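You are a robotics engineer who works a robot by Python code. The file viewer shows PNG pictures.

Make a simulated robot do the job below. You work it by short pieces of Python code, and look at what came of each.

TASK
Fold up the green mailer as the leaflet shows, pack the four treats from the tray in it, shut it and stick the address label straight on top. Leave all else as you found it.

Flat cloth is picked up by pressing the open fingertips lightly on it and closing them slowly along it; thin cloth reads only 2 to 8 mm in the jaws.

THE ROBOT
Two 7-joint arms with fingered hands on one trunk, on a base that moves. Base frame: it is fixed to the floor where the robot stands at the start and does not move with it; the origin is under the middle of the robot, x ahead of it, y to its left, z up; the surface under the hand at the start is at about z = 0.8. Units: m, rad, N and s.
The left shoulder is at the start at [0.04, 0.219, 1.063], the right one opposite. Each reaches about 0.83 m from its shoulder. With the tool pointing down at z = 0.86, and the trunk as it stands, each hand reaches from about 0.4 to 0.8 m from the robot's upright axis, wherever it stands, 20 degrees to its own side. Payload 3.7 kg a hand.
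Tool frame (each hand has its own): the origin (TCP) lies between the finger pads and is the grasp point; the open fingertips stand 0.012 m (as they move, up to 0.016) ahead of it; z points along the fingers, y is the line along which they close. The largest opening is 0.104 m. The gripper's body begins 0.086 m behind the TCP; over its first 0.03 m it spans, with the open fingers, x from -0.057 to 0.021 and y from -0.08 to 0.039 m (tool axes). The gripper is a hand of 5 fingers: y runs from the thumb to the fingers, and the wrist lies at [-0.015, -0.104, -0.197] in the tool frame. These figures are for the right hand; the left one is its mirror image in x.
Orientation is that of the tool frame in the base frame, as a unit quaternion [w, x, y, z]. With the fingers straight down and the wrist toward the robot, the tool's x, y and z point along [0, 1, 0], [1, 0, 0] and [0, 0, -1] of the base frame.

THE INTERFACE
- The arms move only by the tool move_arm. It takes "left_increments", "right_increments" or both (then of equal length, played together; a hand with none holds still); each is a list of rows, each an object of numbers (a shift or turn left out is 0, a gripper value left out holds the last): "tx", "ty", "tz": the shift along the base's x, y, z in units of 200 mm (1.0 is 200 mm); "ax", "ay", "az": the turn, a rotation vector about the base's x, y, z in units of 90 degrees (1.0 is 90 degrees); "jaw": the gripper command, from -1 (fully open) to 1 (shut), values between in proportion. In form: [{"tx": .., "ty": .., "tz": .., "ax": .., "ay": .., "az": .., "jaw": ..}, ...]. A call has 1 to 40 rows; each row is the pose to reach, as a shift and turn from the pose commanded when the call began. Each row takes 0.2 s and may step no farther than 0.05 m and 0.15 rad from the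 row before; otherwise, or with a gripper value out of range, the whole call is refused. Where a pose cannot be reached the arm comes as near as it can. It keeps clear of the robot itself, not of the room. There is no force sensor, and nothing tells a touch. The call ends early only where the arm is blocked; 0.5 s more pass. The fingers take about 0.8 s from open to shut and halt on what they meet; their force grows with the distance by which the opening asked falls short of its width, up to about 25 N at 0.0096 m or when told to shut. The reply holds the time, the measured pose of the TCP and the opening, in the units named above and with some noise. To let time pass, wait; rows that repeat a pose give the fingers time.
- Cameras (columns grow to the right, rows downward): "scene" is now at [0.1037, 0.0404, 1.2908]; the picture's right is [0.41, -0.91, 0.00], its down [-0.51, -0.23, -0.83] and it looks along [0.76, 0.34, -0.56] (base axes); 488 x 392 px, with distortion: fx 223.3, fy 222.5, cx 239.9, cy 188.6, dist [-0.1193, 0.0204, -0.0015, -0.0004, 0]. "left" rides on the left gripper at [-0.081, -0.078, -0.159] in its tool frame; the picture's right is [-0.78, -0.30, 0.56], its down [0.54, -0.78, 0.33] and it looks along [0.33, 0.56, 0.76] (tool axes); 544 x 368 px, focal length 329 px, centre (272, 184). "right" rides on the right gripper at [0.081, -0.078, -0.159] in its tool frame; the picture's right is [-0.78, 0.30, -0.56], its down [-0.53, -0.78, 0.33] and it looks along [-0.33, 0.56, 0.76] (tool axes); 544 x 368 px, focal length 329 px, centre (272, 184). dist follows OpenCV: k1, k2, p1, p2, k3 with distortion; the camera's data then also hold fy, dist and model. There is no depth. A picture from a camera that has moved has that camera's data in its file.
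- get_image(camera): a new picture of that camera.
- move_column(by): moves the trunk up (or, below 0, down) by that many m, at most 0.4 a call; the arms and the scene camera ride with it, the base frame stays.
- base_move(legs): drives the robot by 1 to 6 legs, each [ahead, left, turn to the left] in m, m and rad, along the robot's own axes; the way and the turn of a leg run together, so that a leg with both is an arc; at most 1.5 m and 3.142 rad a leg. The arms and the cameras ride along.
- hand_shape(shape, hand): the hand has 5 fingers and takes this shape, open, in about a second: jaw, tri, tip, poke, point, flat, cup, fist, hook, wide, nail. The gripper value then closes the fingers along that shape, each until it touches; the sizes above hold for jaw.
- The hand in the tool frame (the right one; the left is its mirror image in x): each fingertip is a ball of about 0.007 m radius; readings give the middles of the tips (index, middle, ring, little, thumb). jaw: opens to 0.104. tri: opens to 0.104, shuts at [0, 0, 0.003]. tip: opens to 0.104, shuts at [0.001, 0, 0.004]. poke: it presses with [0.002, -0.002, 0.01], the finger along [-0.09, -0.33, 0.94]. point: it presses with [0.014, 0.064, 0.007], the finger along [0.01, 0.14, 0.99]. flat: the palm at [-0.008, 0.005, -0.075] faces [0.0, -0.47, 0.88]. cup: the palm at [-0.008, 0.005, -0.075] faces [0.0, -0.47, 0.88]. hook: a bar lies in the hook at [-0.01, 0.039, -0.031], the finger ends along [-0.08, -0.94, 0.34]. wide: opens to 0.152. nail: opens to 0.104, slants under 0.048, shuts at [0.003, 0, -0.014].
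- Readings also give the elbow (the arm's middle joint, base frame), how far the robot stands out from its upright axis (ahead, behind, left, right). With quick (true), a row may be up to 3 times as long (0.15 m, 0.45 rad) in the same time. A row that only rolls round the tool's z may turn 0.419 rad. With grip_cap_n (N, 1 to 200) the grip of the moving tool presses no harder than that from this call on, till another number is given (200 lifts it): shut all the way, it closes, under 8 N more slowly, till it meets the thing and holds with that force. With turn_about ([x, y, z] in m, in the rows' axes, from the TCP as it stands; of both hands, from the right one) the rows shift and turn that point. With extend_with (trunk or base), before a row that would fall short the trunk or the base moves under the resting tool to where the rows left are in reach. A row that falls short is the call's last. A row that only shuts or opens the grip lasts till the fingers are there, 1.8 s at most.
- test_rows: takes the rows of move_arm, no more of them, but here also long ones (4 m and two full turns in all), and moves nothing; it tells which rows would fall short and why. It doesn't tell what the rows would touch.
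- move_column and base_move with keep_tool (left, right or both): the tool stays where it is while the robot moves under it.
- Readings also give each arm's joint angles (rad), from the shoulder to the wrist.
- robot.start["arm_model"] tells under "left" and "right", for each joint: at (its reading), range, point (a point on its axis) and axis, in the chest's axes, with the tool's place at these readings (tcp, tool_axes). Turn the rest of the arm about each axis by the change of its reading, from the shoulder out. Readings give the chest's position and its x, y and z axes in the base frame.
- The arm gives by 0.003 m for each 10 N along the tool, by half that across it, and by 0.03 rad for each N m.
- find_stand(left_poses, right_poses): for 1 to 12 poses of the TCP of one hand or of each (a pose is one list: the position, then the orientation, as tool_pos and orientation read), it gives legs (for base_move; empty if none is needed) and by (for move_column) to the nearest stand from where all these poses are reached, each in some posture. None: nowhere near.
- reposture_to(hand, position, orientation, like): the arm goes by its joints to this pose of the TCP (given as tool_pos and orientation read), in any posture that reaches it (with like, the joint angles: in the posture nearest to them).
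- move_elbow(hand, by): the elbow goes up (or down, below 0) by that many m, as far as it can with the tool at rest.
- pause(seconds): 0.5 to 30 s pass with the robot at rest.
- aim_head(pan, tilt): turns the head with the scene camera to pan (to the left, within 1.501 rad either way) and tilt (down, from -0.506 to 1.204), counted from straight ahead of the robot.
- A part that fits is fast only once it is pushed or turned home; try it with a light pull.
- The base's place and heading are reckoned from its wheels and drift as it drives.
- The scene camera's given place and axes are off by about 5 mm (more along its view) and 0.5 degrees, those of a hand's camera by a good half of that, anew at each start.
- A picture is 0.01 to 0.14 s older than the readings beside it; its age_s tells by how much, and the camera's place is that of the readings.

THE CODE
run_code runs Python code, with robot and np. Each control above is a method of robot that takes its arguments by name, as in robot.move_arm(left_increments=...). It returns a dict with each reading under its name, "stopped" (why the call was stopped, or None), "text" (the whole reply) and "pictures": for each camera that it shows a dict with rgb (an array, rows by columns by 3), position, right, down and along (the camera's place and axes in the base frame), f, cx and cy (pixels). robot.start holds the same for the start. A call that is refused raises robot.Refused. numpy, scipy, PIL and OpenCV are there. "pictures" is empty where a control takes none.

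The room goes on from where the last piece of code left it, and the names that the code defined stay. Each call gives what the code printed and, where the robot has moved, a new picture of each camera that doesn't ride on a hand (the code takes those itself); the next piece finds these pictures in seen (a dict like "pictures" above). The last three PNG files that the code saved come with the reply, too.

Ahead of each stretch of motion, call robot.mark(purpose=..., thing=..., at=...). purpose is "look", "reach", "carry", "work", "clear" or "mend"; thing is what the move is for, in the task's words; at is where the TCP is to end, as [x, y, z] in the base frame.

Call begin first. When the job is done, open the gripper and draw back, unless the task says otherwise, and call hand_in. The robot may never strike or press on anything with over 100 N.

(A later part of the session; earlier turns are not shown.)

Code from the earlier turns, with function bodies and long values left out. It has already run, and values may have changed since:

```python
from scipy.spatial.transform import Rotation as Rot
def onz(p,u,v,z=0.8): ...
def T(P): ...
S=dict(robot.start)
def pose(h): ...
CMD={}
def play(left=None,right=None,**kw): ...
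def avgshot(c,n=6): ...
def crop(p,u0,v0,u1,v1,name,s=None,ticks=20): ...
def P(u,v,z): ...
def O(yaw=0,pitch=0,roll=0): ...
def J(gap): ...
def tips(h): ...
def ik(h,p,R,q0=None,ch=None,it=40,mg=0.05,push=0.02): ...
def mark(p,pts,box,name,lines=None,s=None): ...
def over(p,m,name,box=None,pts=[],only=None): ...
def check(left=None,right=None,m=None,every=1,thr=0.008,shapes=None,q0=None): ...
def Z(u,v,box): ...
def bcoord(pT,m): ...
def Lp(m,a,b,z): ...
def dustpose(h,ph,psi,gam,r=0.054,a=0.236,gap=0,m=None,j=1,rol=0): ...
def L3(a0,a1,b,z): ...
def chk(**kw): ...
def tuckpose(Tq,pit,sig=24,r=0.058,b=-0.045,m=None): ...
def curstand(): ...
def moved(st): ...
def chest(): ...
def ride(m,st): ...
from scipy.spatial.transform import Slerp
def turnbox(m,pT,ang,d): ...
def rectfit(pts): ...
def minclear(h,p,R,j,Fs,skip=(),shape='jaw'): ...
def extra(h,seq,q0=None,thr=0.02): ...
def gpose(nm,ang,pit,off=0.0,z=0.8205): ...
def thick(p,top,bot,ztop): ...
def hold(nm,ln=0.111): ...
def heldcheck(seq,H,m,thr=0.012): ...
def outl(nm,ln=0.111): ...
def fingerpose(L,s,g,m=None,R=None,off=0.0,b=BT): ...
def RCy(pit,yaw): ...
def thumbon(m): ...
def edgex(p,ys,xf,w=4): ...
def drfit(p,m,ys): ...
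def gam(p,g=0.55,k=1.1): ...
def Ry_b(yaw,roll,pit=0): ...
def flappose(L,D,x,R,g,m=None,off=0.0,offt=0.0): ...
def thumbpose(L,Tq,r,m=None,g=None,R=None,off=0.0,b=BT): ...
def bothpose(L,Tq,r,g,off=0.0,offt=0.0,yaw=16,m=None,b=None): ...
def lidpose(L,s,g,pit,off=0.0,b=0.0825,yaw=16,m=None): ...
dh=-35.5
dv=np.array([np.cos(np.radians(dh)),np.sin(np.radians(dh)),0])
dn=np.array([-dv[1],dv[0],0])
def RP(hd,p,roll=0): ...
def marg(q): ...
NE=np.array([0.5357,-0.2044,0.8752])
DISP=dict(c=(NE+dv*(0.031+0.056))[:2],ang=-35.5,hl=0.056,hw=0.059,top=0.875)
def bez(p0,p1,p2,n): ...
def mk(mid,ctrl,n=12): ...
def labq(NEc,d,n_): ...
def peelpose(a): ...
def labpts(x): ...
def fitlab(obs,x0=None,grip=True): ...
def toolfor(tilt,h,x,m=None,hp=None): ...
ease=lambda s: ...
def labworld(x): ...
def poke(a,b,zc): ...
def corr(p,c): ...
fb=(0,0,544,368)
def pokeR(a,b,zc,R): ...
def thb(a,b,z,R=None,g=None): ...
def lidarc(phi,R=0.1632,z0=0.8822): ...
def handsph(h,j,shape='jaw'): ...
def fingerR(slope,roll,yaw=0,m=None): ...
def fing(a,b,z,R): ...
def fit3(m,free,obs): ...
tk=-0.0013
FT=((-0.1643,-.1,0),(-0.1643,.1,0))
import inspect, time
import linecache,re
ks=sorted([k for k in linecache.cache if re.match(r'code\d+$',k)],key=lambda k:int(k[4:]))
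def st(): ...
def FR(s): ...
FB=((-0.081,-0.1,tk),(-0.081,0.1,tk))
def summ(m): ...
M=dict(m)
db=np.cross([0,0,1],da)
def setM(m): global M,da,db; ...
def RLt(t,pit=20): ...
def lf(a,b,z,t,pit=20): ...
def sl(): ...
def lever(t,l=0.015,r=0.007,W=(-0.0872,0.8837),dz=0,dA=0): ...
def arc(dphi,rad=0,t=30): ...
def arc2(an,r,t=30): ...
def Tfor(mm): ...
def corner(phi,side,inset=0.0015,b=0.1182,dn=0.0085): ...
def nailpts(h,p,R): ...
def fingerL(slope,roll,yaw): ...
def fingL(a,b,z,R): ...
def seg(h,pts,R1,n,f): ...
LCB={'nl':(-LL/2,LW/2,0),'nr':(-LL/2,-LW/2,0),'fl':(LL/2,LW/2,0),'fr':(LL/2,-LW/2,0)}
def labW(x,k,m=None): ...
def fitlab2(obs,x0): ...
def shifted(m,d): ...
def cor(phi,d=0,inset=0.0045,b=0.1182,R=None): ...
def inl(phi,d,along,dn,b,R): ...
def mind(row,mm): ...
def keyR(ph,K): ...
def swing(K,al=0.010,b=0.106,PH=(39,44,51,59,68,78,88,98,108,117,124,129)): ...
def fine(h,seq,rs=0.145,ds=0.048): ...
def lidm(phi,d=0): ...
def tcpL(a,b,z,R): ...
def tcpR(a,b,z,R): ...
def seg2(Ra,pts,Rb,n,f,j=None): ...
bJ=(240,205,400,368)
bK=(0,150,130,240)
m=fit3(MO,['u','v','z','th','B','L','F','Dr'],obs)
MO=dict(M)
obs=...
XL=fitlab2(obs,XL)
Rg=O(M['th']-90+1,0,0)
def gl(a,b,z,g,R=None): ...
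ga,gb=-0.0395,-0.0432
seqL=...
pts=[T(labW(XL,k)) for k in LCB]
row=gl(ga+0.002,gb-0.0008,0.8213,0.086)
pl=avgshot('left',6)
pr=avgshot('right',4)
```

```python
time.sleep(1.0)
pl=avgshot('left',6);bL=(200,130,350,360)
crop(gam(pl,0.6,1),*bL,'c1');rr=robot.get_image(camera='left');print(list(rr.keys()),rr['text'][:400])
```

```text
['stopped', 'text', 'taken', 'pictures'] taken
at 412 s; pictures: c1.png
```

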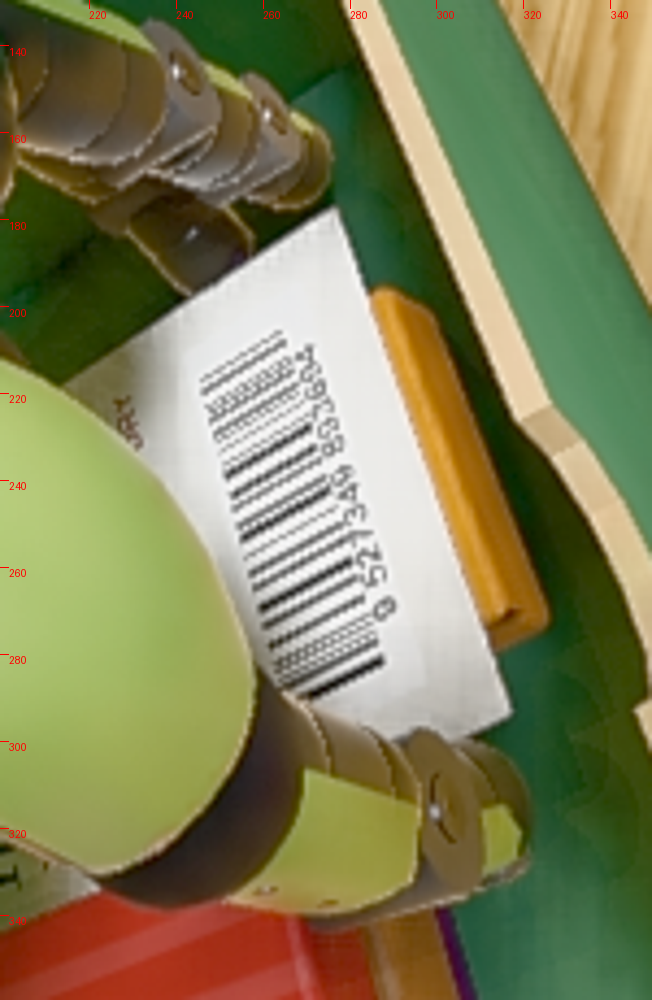

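```python
play(left=[(row[0],row[1],1.0)]*2,grip_cap_n=6)
print(np.round([bcoord(t,M) for t in tips('left')[[0,1,4]]],4),S['left_finger_gap'],S['left_fingertips'])
pl=avgshot('left',6);crop(gam(pl,0.6,1),*bL,'c1')
```

```text
left T [0.6138 0.0825 0.8213] err mm [-0.9 -1.4  0. ] rot [ 0.  0. -0.] gap 0.0728 q [ 0.94  0.5  -1.1   1.42  0.94 -0.96  0.13] elb [0.39 0.41 1.02]
    index [0.6367 0.0396 0.8169] thumb [0.5892 0.1114 0.8169] tool [-0.009, 0.0478, 0.0044] [-0.0011, -0.038, 0.0044]
[[-0.0473 -0.0925  0.8169]
 [-0.0289 -0.0848  0.8173]
 [-0.0408 -0.0066  0.8169]] 0.0728 [[-0.009, 0.0478, 0.0044], [0.0095, 0.0404, 0.004], [0.0253, -0.005, -0.0645], [0.0364, -0.0051, -0.0698], [-0.0011, -0.038, 0.0044]]
at 412 s; pictures: scene, c1.png
```

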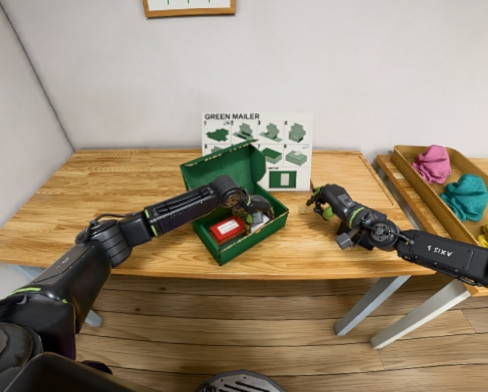

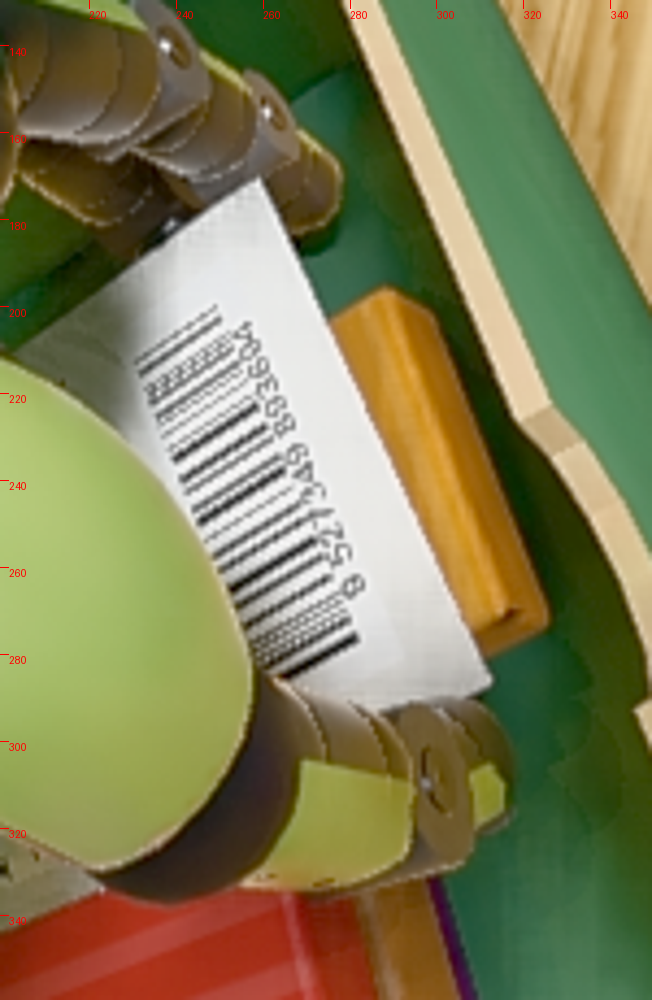

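```python
time.sleep(1.0)
pl=avgshot('left',6);pr=avgshot('right',6);crop(gam(pl,0.6,1),*bL,'c1');crop(gam(pr,0.7,1),0,100,200,260,'c2');crop(gam(pl,0.6,1),0,0,544,368,'c3')
```

```text
at 412 s; pictures: c1.png, c2.png, c3.png
```

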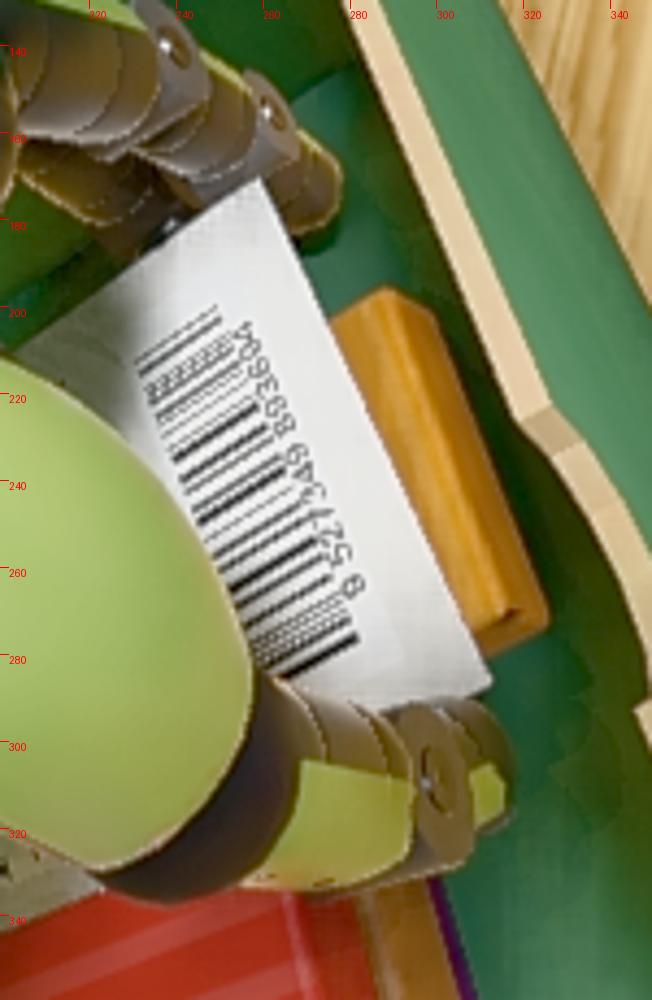

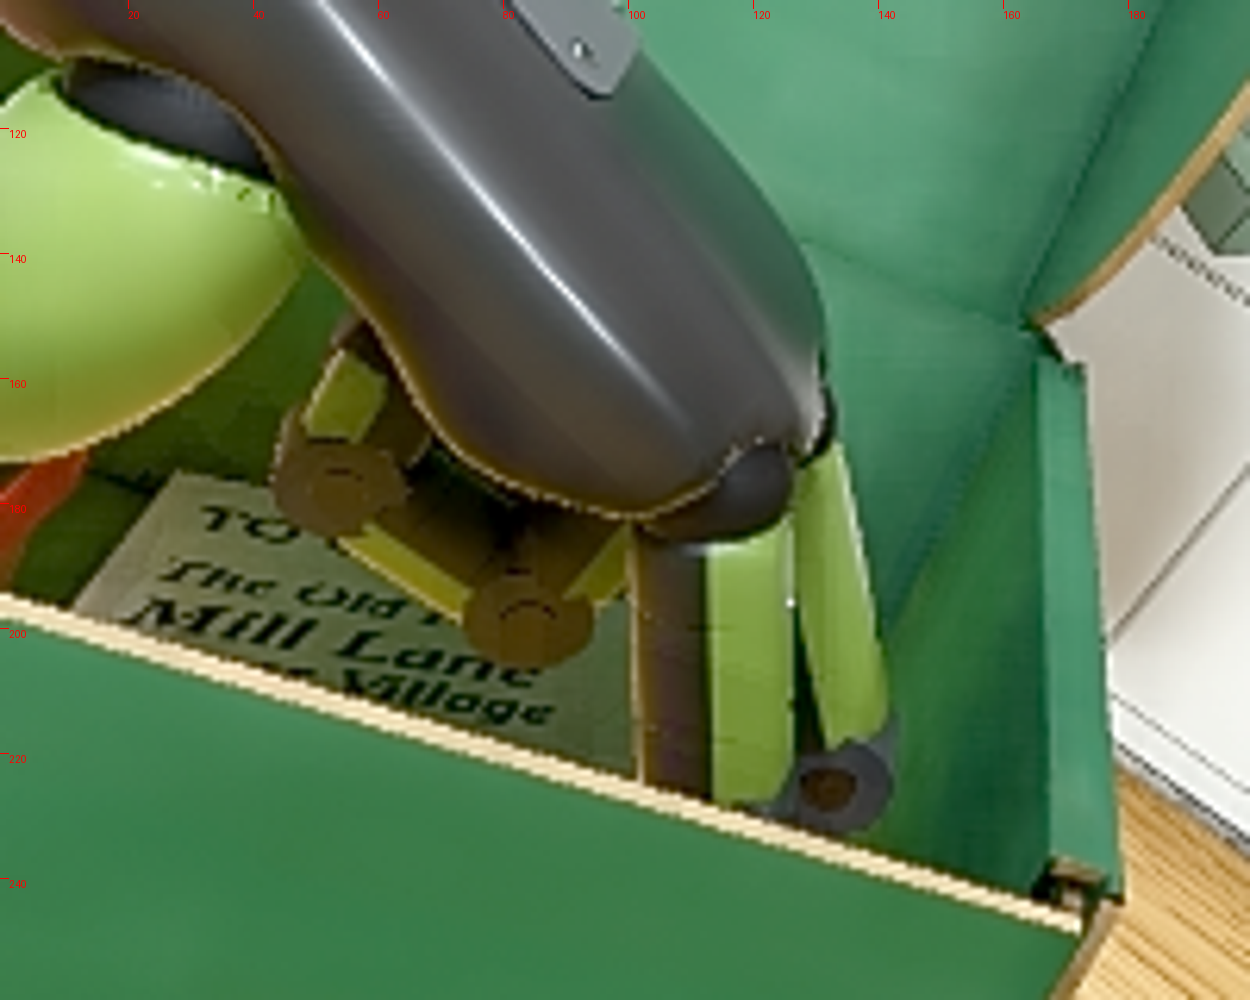

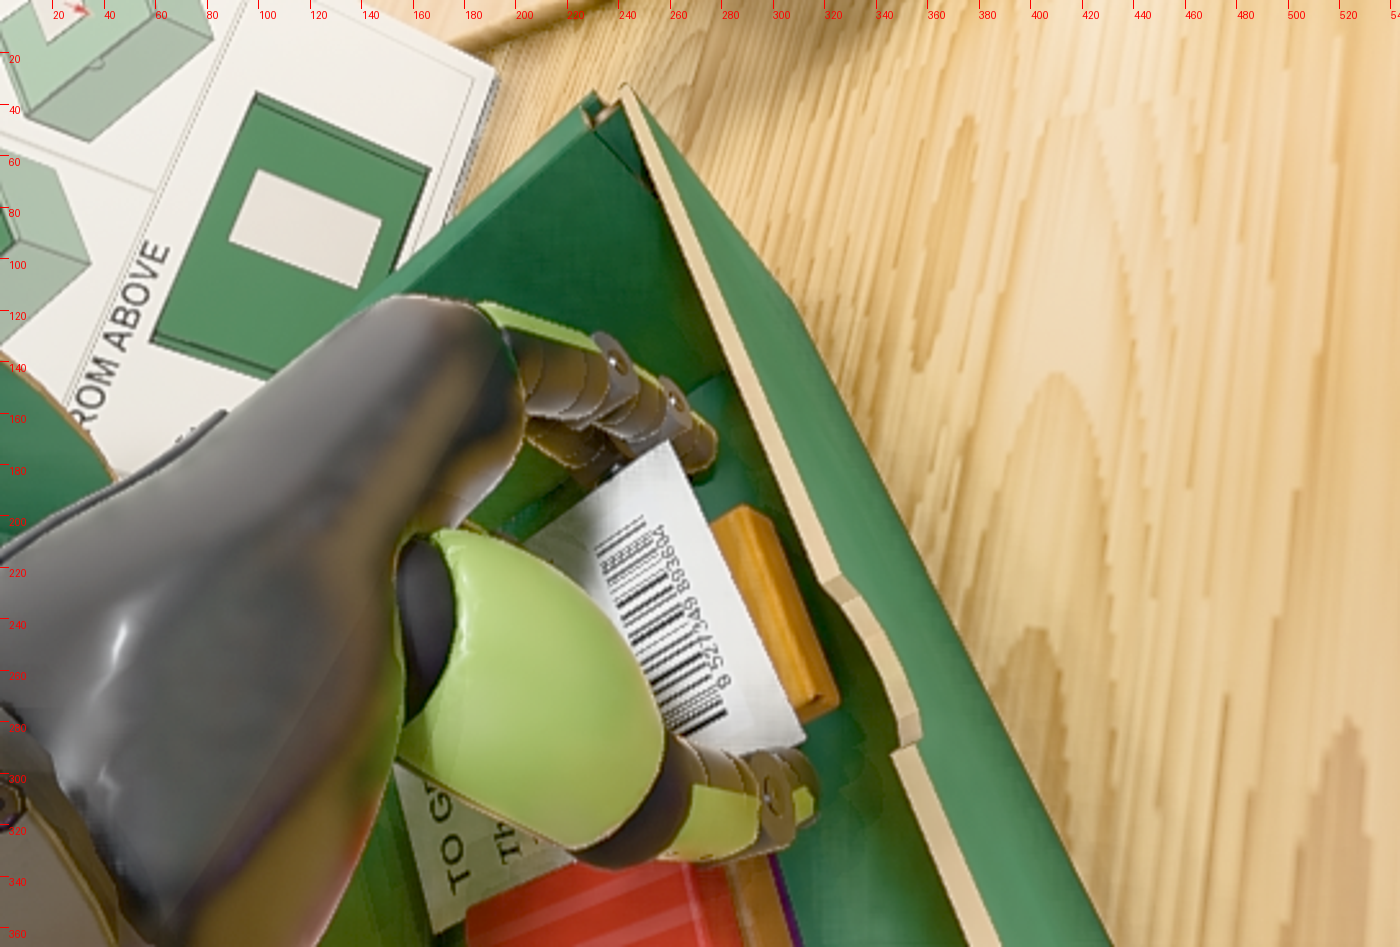

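```python
bM=(0,100,200,260)
obs=[(pl,'nl',Z(493,682,bL)),(pl,'nr',Z(260,177,bL)),(pl,'nrfr',Z(10,352,bL)),(pl,'fl',Z(435,933,fb)),(pl,'flfr',Z(397,770,fb)),(pr,'fl',Z(177,473,bM)),(pr,'nlfl',Z(75,605,bM))]
XL2=fitlab2(obs,XL)
def intool(x):
    p,R=pose('left');return {k:np.round(R.T@(labW(x,k)-p),4) for k in LCB}
print(intool(XL2))
```

```text
[  0.0105  -0.0498   0.8217   0.7231  -0.96   -11.5235] [-0.2 -0.3 -0.1  0.7  0.4  0.3 -2.1  0.8 -1.2 -0.6  1.1]
   nl [-0.0467 -0.0133  0.8131]
   nr [-0.046  -0.0878  0.8283]
   fl [ 0.0671 -0.0119  0.815 ]
   fr [ 0.0678 -0.0863  0.8302]
{'nl': array([-0.0071, -0.0314,  0.0082]), 'nr': array([-0.0077,  0.0431, -0.007 ]), 'fl': array([ 0.1067, -0.0309,  0.0063]), 'fr': array([ 0.1061,  0.0436, -0.0089])}
at 412 s; pictures: none, as the robot has not moved
```

```python
robot.mark(purpose='mend',thing='address label, lifted out of the mailer',at=[float(x) for x in Lp(M,-0.04,-0.045,0.92)])
p_=row[0];play(left=[(p_+[0,0,z]-db*b,Rg,1.0) for z,b in[(0.004,0.001),(0.012,0.002)]],grip_cap_n=4)
print(S['left_finger_gap'],S['left_fingertips']);time.sleep(1.0)
pl=avgshot('left',6);pr=avgshot('right',6);crop(gam(pl,0.6,1),*bL,'c1');crop(gam(pr,0.7,1),*bM,'c2');crop(gam(pl,0.6,1),0,0,544,368,'c3')
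```

```text
left T [0.616  0.0817 0.8331] err mm [ 0.  -0.6 -0.2] rot [ 0.   0.  -0.1] gap 0.0564 q [ 0.97  0.51 -1.12  1.43  0.96 -0.97  0.15] elb [0.39 0.41 1.03]
    index [0.6345 0.0452 0.8293] thumb [0.5959 0.1051 0.83  ] tool [-0.0083, 0.0401, 0.0038] [-0.0011, -0.0308, 0.0031]
0.0564 [[-0.0083, 0.0401, 0.0038], [0.0092, 0.0339, 0.0037], [0.025, -0.0052, -0.064], [0.0363, -0.0068, -0.0694], [-0.0011, -0.0308, 0.0031]]
at 415 s; pictures: scene, c1.png, c2.png, c3.png
```

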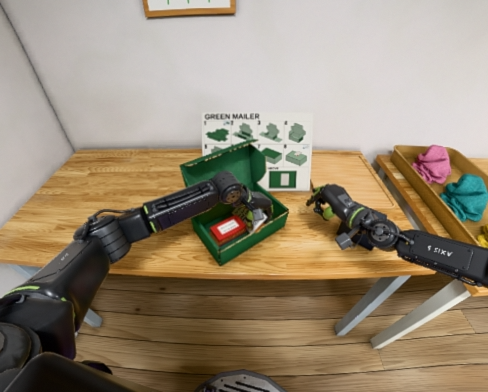

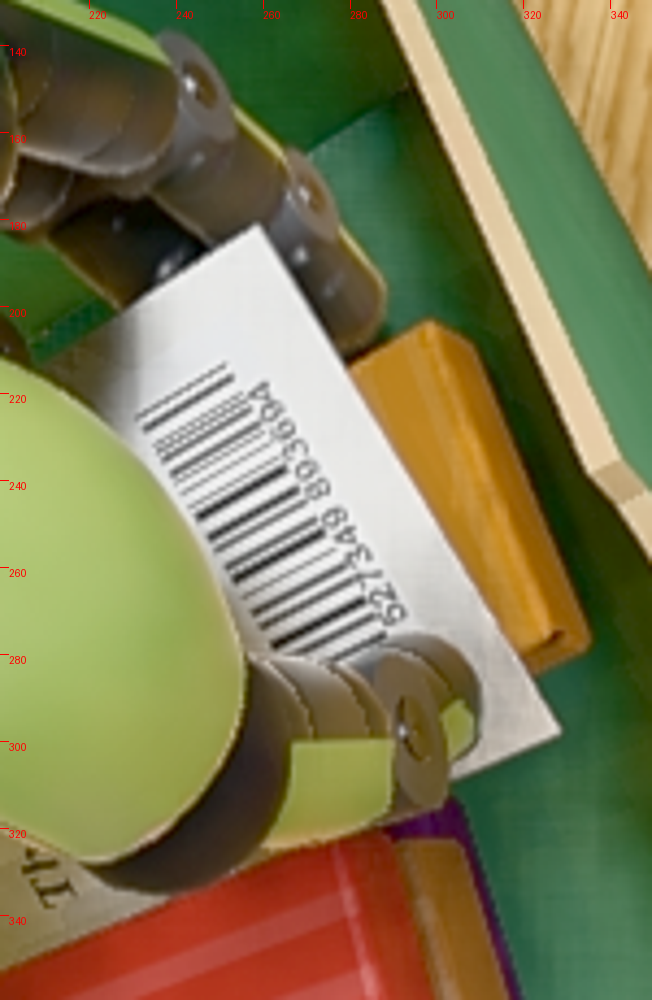

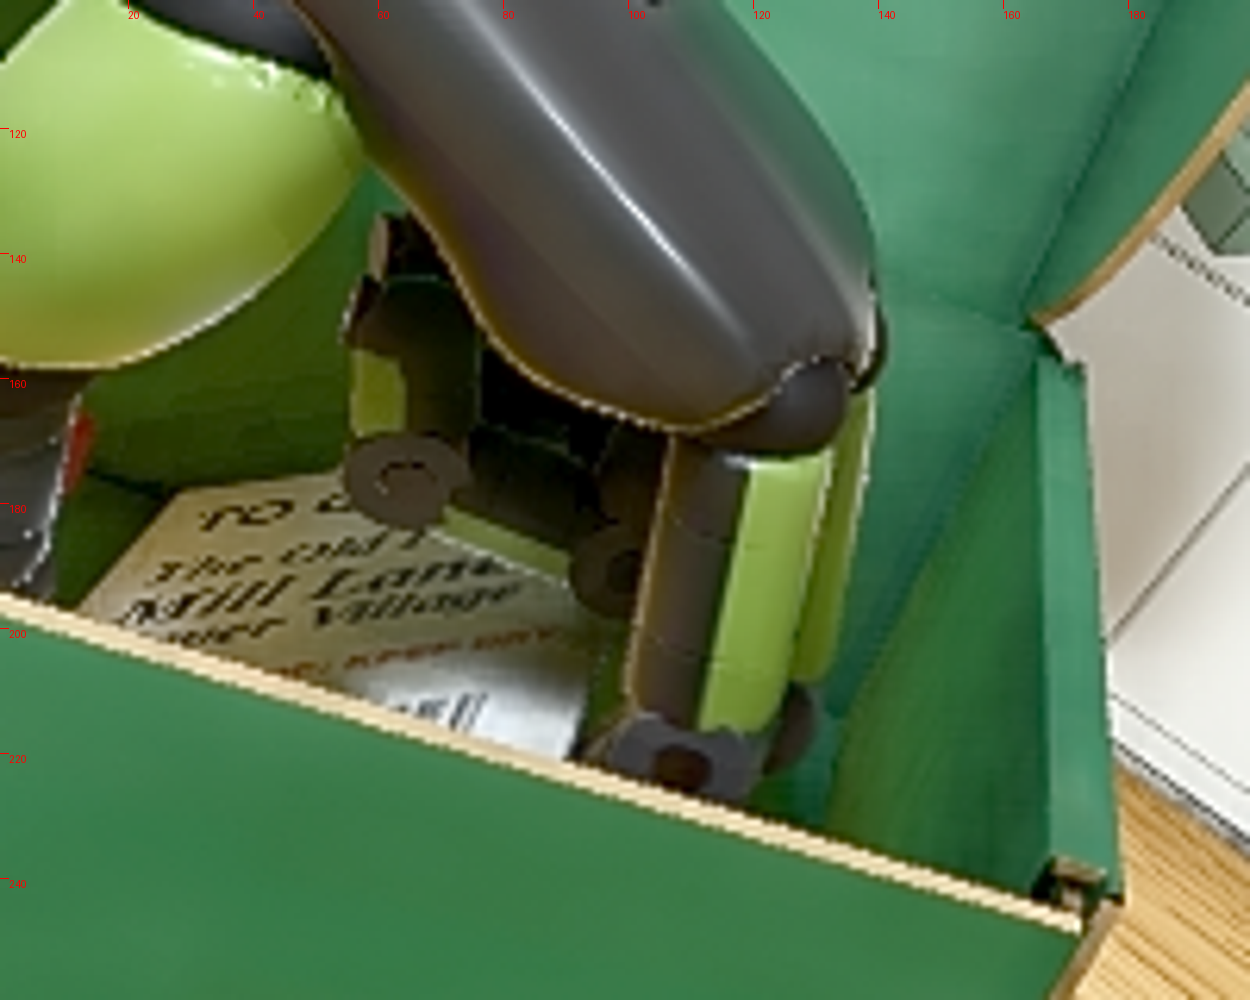

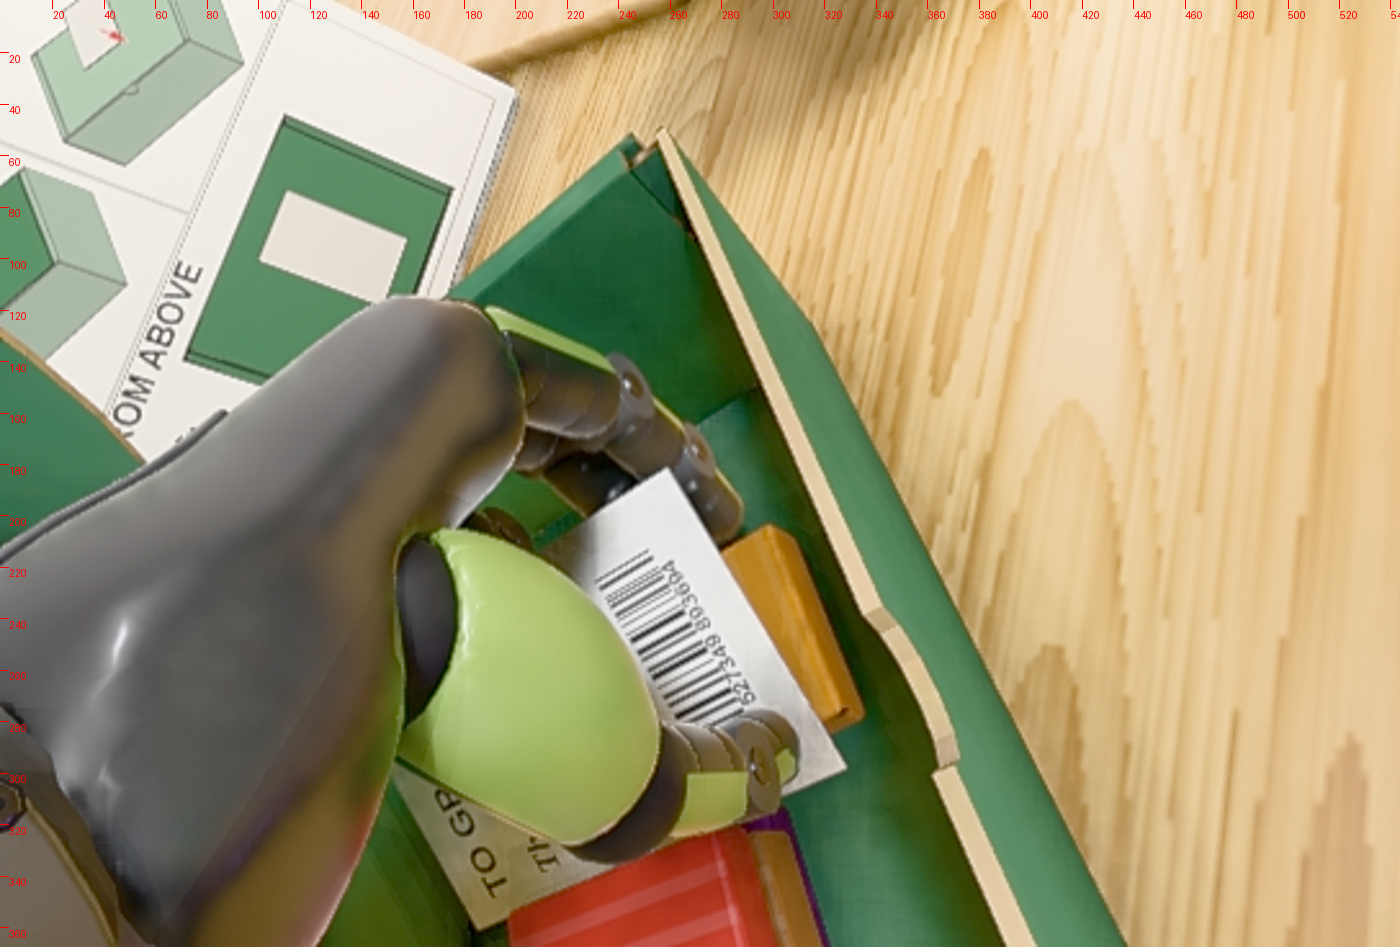

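```python
obs=[(pl,'nl',Z(562,733,bL)),(pl,'nr',Z(258,224,bL)),(pl,'nrfr',Z(45,358,bL)),(pl,'fl',Z(478,930,fb)),(pl,'flfr',Z(397,800,fb)),(pr,'fl',Z(178,492,bM)),(pr,'nlfl',Z(78,607,bM)),(pr,'flfr',Z(335,470,bM)),(pr,'nrfr',Z(570,755,bM)),(pr,'nrfr',Z(600,640,bM))]
XL2=fitlab2(obs,XL2);print(intool(XL2));print(DISP)
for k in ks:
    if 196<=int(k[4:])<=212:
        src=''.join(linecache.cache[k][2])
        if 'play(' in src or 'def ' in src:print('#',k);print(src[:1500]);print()
```

```text
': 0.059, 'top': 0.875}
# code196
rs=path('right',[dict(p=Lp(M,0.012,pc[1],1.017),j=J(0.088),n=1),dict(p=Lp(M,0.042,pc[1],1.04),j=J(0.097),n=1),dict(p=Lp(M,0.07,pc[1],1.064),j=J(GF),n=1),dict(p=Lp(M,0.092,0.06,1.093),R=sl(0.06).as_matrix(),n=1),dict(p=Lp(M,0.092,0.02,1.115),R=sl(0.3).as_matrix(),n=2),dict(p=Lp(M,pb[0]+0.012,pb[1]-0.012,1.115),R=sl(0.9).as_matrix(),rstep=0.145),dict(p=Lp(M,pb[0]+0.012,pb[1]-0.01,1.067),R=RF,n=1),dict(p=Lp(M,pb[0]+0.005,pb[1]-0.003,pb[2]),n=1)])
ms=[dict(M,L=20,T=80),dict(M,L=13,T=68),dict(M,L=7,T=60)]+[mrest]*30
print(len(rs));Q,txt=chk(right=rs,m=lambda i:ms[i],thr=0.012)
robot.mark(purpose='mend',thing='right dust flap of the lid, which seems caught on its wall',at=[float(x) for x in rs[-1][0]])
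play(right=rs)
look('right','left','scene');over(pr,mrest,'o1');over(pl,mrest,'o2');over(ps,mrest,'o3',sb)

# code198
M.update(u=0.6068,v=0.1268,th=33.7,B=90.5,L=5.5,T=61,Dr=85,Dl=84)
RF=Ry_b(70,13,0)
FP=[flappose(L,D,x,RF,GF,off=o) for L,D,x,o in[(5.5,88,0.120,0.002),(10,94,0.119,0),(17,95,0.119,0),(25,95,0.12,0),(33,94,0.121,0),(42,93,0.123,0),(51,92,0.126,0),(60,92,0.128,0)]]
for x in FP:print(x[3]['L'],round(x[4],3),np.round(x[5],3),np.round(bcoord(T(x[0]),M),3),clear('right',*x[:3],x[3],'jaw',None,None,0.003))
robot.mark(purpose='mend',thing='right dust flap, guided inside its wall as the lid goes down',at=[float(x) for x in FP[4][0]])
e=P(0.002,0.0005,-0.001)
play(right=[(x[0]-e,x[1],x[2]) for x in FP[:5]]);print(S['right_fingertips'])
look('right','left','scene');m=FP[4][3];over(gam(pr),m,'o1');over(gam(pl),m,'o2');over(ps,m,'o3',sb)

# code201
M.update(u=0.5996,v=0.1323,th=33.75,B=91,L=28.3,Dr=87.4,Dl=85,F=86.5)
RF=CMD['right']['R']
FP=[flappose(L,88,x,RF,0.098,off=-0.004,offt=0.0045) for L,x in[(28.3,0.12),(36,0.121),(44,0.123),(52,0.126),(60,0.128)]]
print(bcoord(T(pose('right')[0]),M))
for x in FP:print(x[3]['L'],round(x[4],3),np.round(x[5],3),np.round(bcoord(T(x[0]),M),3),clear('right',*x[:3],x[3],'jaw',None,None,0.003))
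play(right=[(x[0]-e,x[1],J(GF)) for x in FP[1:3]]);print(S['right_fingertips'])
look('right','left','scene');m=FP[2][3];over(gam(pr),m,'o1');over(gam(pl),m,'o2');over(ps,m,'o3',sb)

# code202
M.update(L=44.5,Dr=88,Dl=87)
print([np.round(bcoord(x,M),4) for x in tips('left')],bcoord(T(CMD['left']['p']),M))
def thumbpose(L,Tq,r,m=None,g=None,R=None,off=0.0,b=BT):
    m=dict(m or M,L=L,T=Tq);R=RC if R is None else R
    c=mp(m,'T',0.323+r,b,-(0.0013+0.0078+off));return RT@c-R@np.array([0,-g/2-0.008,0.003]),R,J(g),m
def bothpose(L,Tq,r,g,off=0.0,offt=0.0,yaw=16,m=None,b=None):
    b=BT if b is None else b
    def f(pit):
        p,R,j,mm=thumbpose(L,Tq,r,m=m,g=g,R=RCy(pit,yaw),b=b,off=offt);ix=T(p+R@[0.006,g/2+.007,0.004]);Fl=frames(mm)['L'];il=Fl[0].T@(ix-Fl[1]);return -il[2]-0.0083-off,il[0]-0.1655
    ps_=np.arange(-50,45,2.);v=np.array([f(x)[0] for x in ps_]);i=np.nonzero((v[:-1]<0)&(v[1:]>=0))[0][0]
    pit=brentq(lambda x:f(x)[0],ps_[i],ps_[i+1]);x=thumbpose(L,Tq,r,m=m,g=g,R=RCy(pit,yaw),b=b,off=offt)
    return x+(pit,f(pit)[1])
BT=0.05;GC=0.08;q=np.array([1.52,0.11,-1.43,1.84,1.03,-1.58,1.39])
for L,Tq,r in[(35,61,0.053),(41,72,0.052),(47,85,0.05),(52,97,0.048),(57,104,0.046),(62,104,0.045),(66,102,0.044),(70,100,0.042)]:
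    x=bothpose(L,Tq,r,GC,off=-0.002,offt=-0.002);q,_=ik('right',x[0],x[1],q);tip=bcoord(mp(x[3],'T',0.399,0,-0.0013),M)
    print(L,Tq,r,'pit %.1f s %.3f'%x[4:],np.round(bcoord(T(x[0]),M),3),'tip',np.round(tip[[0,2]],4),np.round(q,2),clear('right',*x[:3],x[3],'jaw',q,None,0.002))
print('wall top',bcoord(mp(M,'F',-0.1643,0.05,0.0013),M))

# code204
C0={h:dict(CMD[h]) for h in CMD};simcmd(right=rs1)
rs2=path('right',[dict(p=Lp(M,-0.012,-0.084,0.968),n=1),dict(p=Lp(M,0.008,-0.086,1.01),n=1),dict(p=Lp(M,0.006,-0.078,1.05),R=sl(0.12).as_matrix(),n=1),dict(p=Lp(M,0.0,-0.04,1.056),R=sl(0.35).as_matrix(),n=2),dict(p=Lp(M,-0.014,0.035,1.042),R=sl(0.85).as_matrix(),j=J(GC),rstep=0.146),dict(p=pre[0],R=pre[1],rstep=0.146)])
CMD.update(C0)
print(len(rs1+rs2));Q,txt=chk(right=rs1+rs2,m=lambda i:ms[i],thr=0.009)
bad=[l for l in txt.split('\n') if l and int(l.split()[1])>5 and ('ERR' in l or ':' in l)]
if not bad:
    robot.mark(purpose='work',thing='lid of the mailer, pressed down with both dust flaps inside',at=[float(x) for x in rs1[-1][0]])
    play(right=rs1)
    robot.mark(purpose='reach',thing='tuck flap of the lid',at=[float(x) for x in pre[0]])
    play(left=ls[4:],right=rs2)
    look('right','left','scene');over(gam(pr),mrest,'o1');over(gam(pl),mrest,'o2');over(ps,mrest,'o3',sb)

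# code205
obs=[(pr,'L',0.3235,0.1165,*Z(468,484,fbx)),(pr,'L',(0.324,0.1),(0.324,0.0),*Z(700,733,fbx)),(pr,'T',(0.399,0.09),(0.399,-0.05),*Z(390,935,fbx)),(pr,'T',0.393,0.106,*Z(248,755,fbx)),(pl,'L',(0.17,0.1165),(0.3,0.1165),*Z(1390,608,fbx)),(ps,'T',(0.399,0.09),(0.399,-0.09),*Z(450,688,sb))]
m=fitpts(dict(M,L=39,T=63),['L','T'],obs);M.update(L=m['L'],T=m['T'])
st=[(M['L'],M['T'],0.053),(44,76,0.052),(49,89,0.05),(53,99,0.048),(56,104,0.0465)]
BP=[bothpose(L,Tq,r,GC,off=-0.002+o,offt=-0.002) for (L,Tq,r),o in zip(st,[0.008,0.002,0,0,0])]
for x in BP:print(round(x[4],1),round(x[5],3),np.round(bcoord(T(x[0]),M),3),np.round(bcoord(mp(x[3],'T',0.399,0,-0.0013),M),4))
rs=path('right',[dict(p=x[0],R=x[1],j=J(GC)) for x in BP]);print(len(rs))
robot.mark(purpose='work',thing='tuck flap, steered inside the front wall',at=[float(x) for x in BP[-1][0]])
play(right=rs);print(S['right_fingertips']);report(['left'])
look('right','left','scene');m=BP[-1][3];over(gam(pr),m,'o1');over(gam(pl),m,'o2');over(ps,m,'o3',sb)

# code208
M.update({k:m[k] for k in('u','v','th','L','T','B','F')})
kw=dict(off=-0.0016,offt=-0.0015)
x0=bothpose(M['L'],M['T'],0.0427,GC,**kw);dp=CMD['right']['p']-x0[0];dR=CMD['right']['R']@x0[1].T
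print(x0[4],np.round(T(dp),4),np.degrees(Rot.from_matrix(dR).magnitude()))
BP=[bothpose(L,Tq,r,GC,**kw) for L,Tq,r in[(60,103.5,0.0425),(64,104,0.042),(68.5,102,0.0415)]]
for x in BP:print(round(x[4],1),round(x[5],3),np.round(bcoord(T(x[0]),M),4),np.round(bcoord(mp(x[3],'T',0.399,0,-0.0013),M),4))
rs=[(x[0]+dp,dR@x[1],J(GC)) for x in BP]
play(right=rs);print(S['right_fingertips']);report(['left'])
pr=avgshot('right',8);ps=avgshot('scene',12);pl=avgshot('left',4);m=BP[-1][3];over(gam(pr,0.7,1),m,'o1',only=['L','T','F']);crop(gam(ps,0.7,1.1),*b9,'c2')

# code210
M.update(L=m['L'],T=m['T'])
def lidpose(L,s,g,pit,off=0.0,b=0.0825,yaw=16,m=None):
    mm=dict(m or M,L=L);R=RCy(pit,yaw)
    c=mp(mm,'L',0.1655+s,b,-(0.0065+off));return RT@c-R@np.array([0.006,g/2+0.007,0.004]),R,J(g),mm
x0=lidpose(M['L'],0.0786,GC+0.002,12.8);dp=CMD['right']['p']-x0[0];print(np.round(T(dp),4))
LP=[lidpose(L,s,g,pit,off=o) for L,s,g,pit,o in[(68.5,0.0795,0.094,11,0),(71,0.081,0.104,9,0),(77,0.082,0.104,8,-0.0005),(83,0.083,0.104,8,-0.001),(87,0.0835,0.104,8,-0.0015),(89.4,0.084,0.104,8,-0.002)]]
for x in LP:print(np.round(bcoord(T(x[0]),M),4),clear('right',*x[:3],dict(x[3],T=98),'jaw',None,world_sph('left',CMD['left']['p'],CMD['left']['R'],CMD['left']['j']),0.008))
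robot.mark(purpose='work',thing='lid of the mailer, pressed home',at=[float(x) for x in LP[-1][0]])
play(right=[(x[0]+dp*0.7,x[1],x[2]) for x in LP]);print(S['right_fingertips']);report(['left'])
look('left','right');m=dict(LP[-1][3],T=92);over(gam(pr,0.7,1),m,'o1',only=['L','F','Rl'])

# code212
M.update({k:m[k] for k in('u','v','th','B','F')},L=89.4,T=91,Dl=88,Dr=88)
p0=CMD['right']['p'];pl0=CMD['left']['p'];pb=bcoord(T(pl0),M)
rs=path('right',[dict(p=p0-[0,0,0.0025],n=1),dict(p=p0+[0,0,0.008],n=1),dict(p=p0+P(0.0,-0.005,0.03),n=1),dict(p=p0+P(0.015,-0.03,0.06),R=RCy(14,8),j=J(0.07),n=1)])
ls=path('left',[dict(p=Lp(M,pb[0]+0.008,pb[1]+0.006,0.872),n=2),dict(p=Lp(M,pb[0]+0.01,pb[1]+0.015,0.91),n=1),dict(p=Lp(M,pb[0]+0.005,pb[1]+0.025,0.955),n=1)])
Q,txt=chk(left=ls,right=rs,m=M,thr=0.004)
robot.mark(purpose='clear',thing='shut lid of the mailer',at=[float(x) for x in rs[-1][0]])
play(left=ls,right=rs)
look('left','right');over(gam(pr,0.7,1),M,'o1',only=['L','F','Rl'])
at 415 s; pictures: none, as the robot has not moved
```

```python
print(np.round(XL2,4),{k:bcoord(T(labW(XL2,k)),M).round(4) for k in LCB},intool(XL2));print(DISP,NE,dh,dv,dn)
q=np.array(S['left_joint angles'])
for pit in(0,15,30):
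    for dy in(0,10):
        R=O(dh-90+dy,pit,0);p=P(*NE)+[0,0,0.03];qq=q
        for s in np.linspace(0,1,8)[1:]:
            qq,e=ik('left',CMD['left']['p']*(1-s)+p*s+[0,0,0.1*np.sin(np.pi*s)],Slerp([0,1],Rot.from_matrix([Rg,R]))(s).as_matrix(),qq)
        print(pit,dy,np.round(qq,2),round(e,4))
q=np.array(S['right_joint angles'])
for nm,p,R in[('disp',P(*NE),RP(dh,16)),('edge',P(0.425,-0.05,0.802),RP(10,16))]:
    qq=q
    for s in np.linspace(0,1,8)[1:]:qq,e=ik('right',CMD['right']['p']*(1-s)+p*s,Slerp([0,1],Rot.from_matrix([CMD['right']['R'],R]))(s).as_matrix(),qq)
    print(nm,np.round(qq,2),round(e,4))
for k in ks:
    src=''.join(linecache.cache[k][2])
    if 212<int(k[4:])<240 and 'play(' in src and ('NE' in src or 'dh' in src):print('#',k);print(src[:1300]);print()
```

```text
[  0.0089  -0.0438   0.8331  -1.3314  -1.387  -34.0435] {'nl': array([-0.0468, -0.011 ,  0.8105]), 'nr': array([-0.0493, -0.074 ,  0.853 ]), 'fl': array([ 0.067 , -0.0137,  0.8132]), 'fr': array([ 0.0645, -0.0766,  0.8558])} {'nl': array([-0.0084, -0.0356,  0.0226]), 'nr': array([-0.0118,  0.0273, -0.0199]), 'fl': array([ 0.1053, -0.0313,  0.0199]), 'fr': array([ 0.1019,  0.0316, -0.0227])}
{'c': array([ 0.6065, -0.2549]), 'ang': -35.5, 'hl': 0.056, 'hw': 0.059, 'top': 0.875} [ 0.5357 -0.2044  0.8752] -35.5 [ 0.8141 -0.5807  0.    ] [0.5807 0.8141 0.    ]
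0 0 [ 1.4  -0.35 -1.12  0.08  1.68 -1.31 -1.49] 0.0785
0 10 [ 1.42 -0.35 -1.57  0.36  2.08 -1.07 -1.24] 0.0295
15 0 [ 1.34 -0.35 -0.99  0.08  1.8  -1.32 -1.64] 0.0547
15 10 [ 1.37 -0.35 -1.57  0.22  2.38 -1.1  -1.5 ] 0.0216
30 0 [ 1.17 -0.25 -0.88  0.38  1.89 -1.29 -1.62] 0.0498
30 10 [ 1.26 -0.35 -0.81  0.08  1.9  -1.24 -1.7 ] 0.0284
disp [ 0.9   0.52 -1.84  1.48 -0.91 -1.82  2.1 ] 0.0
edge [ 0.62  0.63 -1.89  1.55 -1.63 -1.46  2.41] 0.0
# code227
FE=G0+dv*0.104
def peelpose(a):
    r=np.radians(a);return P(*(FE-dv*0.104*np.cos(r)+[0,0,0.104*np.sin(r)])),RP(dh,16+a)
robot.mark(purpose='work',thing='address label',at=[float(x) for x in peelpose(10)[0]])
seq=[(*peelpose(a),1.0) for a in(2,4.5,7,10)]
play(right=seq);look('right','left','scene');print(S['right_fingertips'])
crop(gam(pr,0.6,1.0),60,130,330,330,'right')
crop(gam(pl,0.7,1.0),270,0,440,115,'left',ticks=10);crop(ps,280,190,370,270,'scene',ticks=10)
at 415 s; pictures: none, as the robot has not moved
```

```python
cb=bcoord(T(CMD['left']['p']),M);print(cb)
seqL=[gl(cb[0]+0.002,-0.0445,0.837,0.052),gl(cb[0]+0.003,-0.042,0.842,0.045),gl(cb[0]+0.004,-0.040,0.846,0.038)]
robot.mark(purpose='mend',thing='address label, tipped up into a face pinch',at=[float(x) for x in Lp(M,cb[0]+0.004,-0.03,0.856)])
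play(left=seqL+seqL[-1:],grip_cap_n=8)
print(np.round([bcoord(t,M) for t in tips('left')[[0,1,4]]],4),S['left_finger_gap'],S['left_fingertips'])
pl=avgshot('left',4);pr=avgshot('right',4);mark(gam(pl,0.6,1),list(tips('left')[[0,1,4]]),bL,'c1');mark(gam(pr,0.7,1),list(tips('left')[[0,1,4]]),bM,'c2');crop(gam(pl,0.6,1),0,0,544,368,'c3')
```

```text
[-0.0375 -0.046   0.8333]
left T [0.615  0.09   0.8456] err mm [-0.4  0.4 -0.4] rot [-0.1 -0.  -0. ] gap 0.0384 q [ 0.98  0.54 -1.1   1.47  0.97 -1.    0.15] elb [0.39 0.42 1.03]
    index [0.6249 0.0646 0.8417] thumb [0.5981 0.1107 0.8431] tool [-0.0082, 0.026, 0.004] [-0.0002, -0.0267, 0.0025]
[[-0.0413 -0.0655  0.8417]
 [-0.0243 -0.0642  0.8413]
 [-0.0342 -0.0127  0.8431]] 0.0384 [[-0.0082, 0.026, 0.004], [0.0089, 0.025, 0.0043], [0.0263, -0.0067, -0.0546], [0.0358, -0.0083, -0.0608], [-0.0002, -0.0267, 0.0025]]
at 416 s; pictures: scene, c1.png, c2.png, c3.png
```

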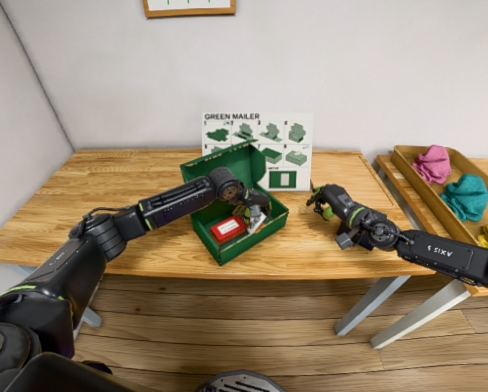

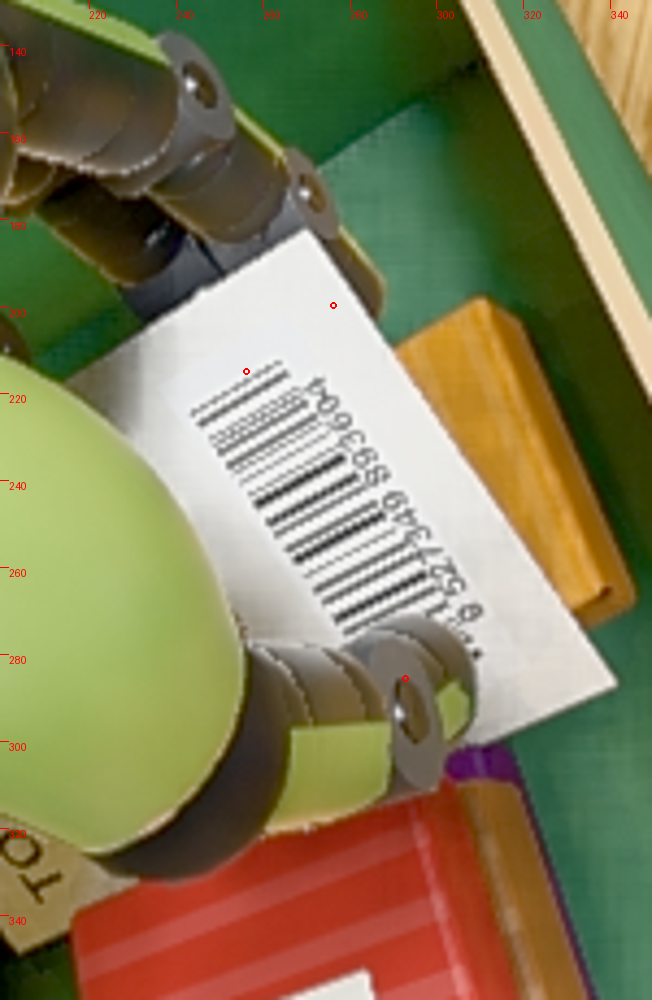

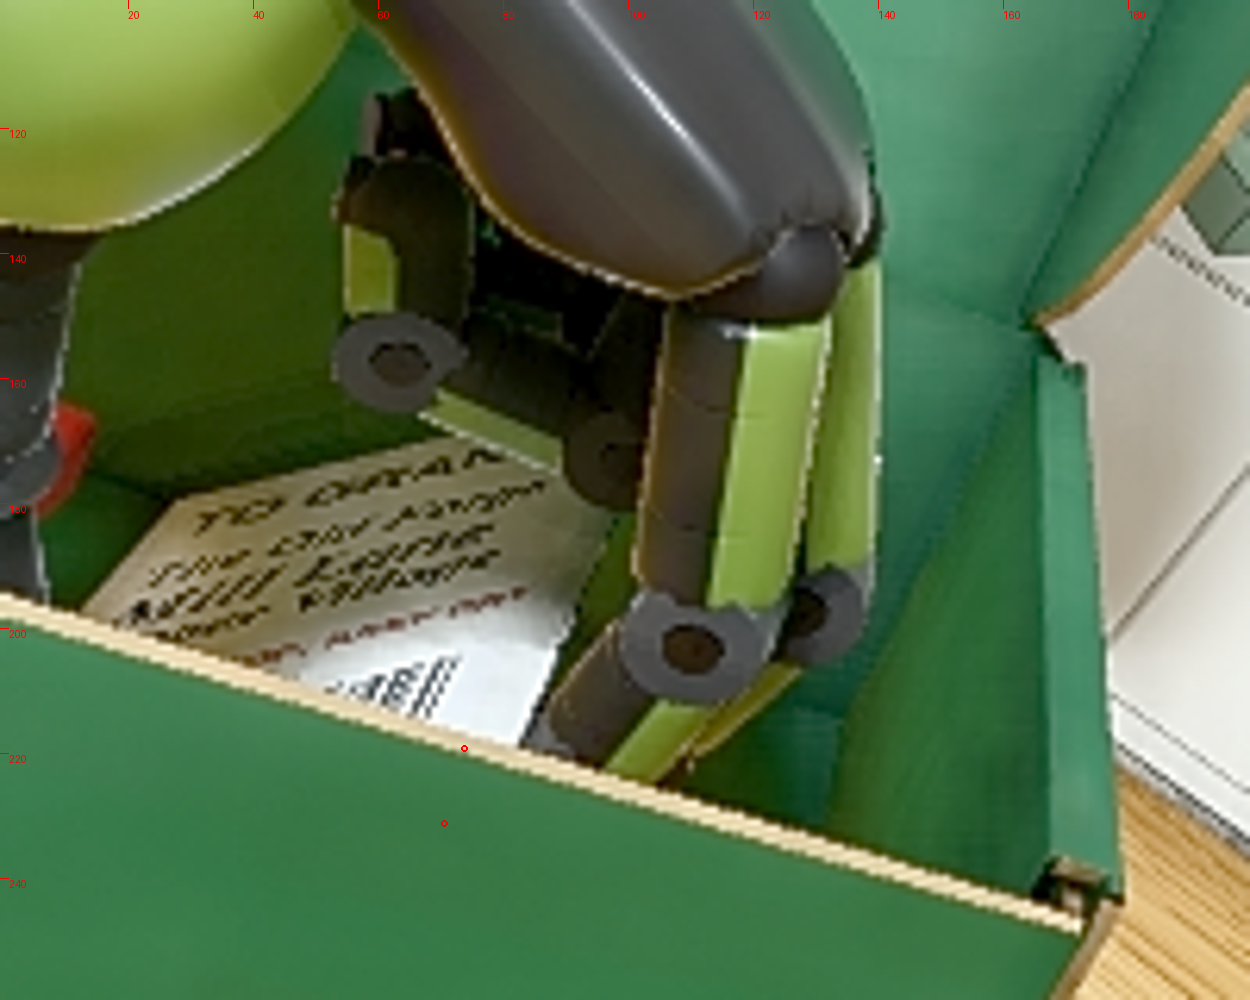

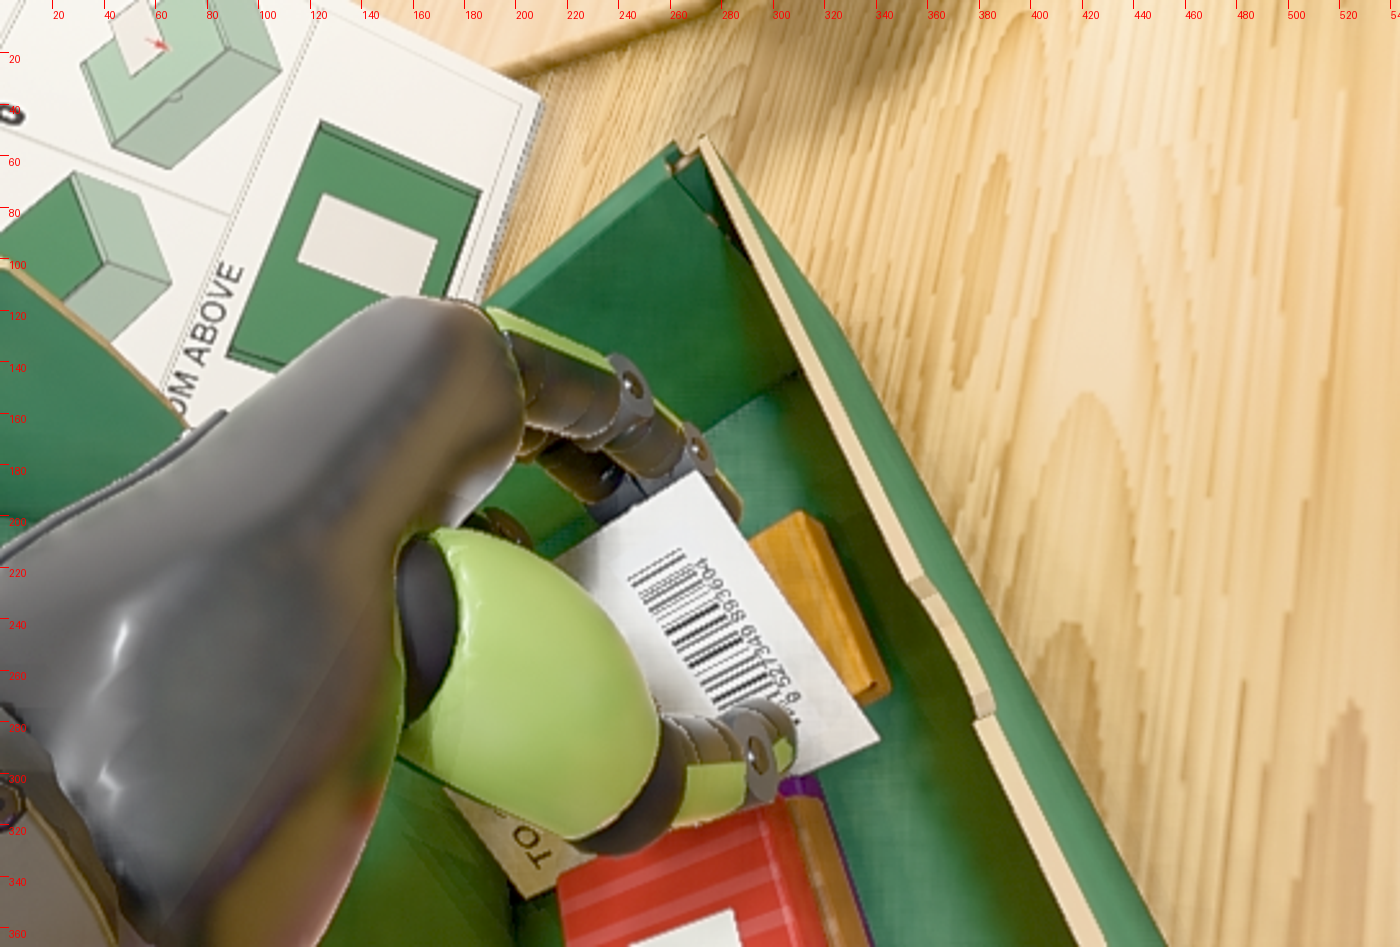

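```python
obs=[(pl,'nl',Z(618,685,bL)),(pl,'nr',Z(307,228,bL)),(pl,'nrfr',Z(72,378,bL)),(pl,'fl',Z(524,898,fb)),(pl,'flfr',Z(447,795,fb)),(pr,'fl',Z(178,498,bM)),(pr,'nlfl',Z(84,610,bM)),(pr,'flfr',Z(440,436,bM)),(pr,'nrfr',Z(522,742,bM)),(pr,'nrfr',Z(610,530,bM))]
XL2=fitlab2(obs,XL2);print(intool(XL2))
```

```text
[  0.0097  -0.0408   0.833   -1.1644  -1.7608 -40.5152] [-1.8 -0.8  0.8  0.2 -0.2 -0.3 -0.6 -0.8 -1.3 -0.1  1.  -0.2  0.7  0.2]
   nl [-0.0458 -0.0108  0.8066]
   nr [-0.0485 -0.0685  0.8559]
   fl [ 0.0679 -0.0131  0.8101]
   fr [ 0.0652 -0.0708  0.8594]
{'nl': array([-0.0117, -0.0289,  0.039 ]), 'nr': array([-0.0154,  0.0289, -0.0102]), 'fl': array([ 0.1019, -0.0246,  0.0354]), 'fr': array([ 0.0982,  0.0332, -0.0138])}
at 416 s; pictures: none, as the robot has not moved
```

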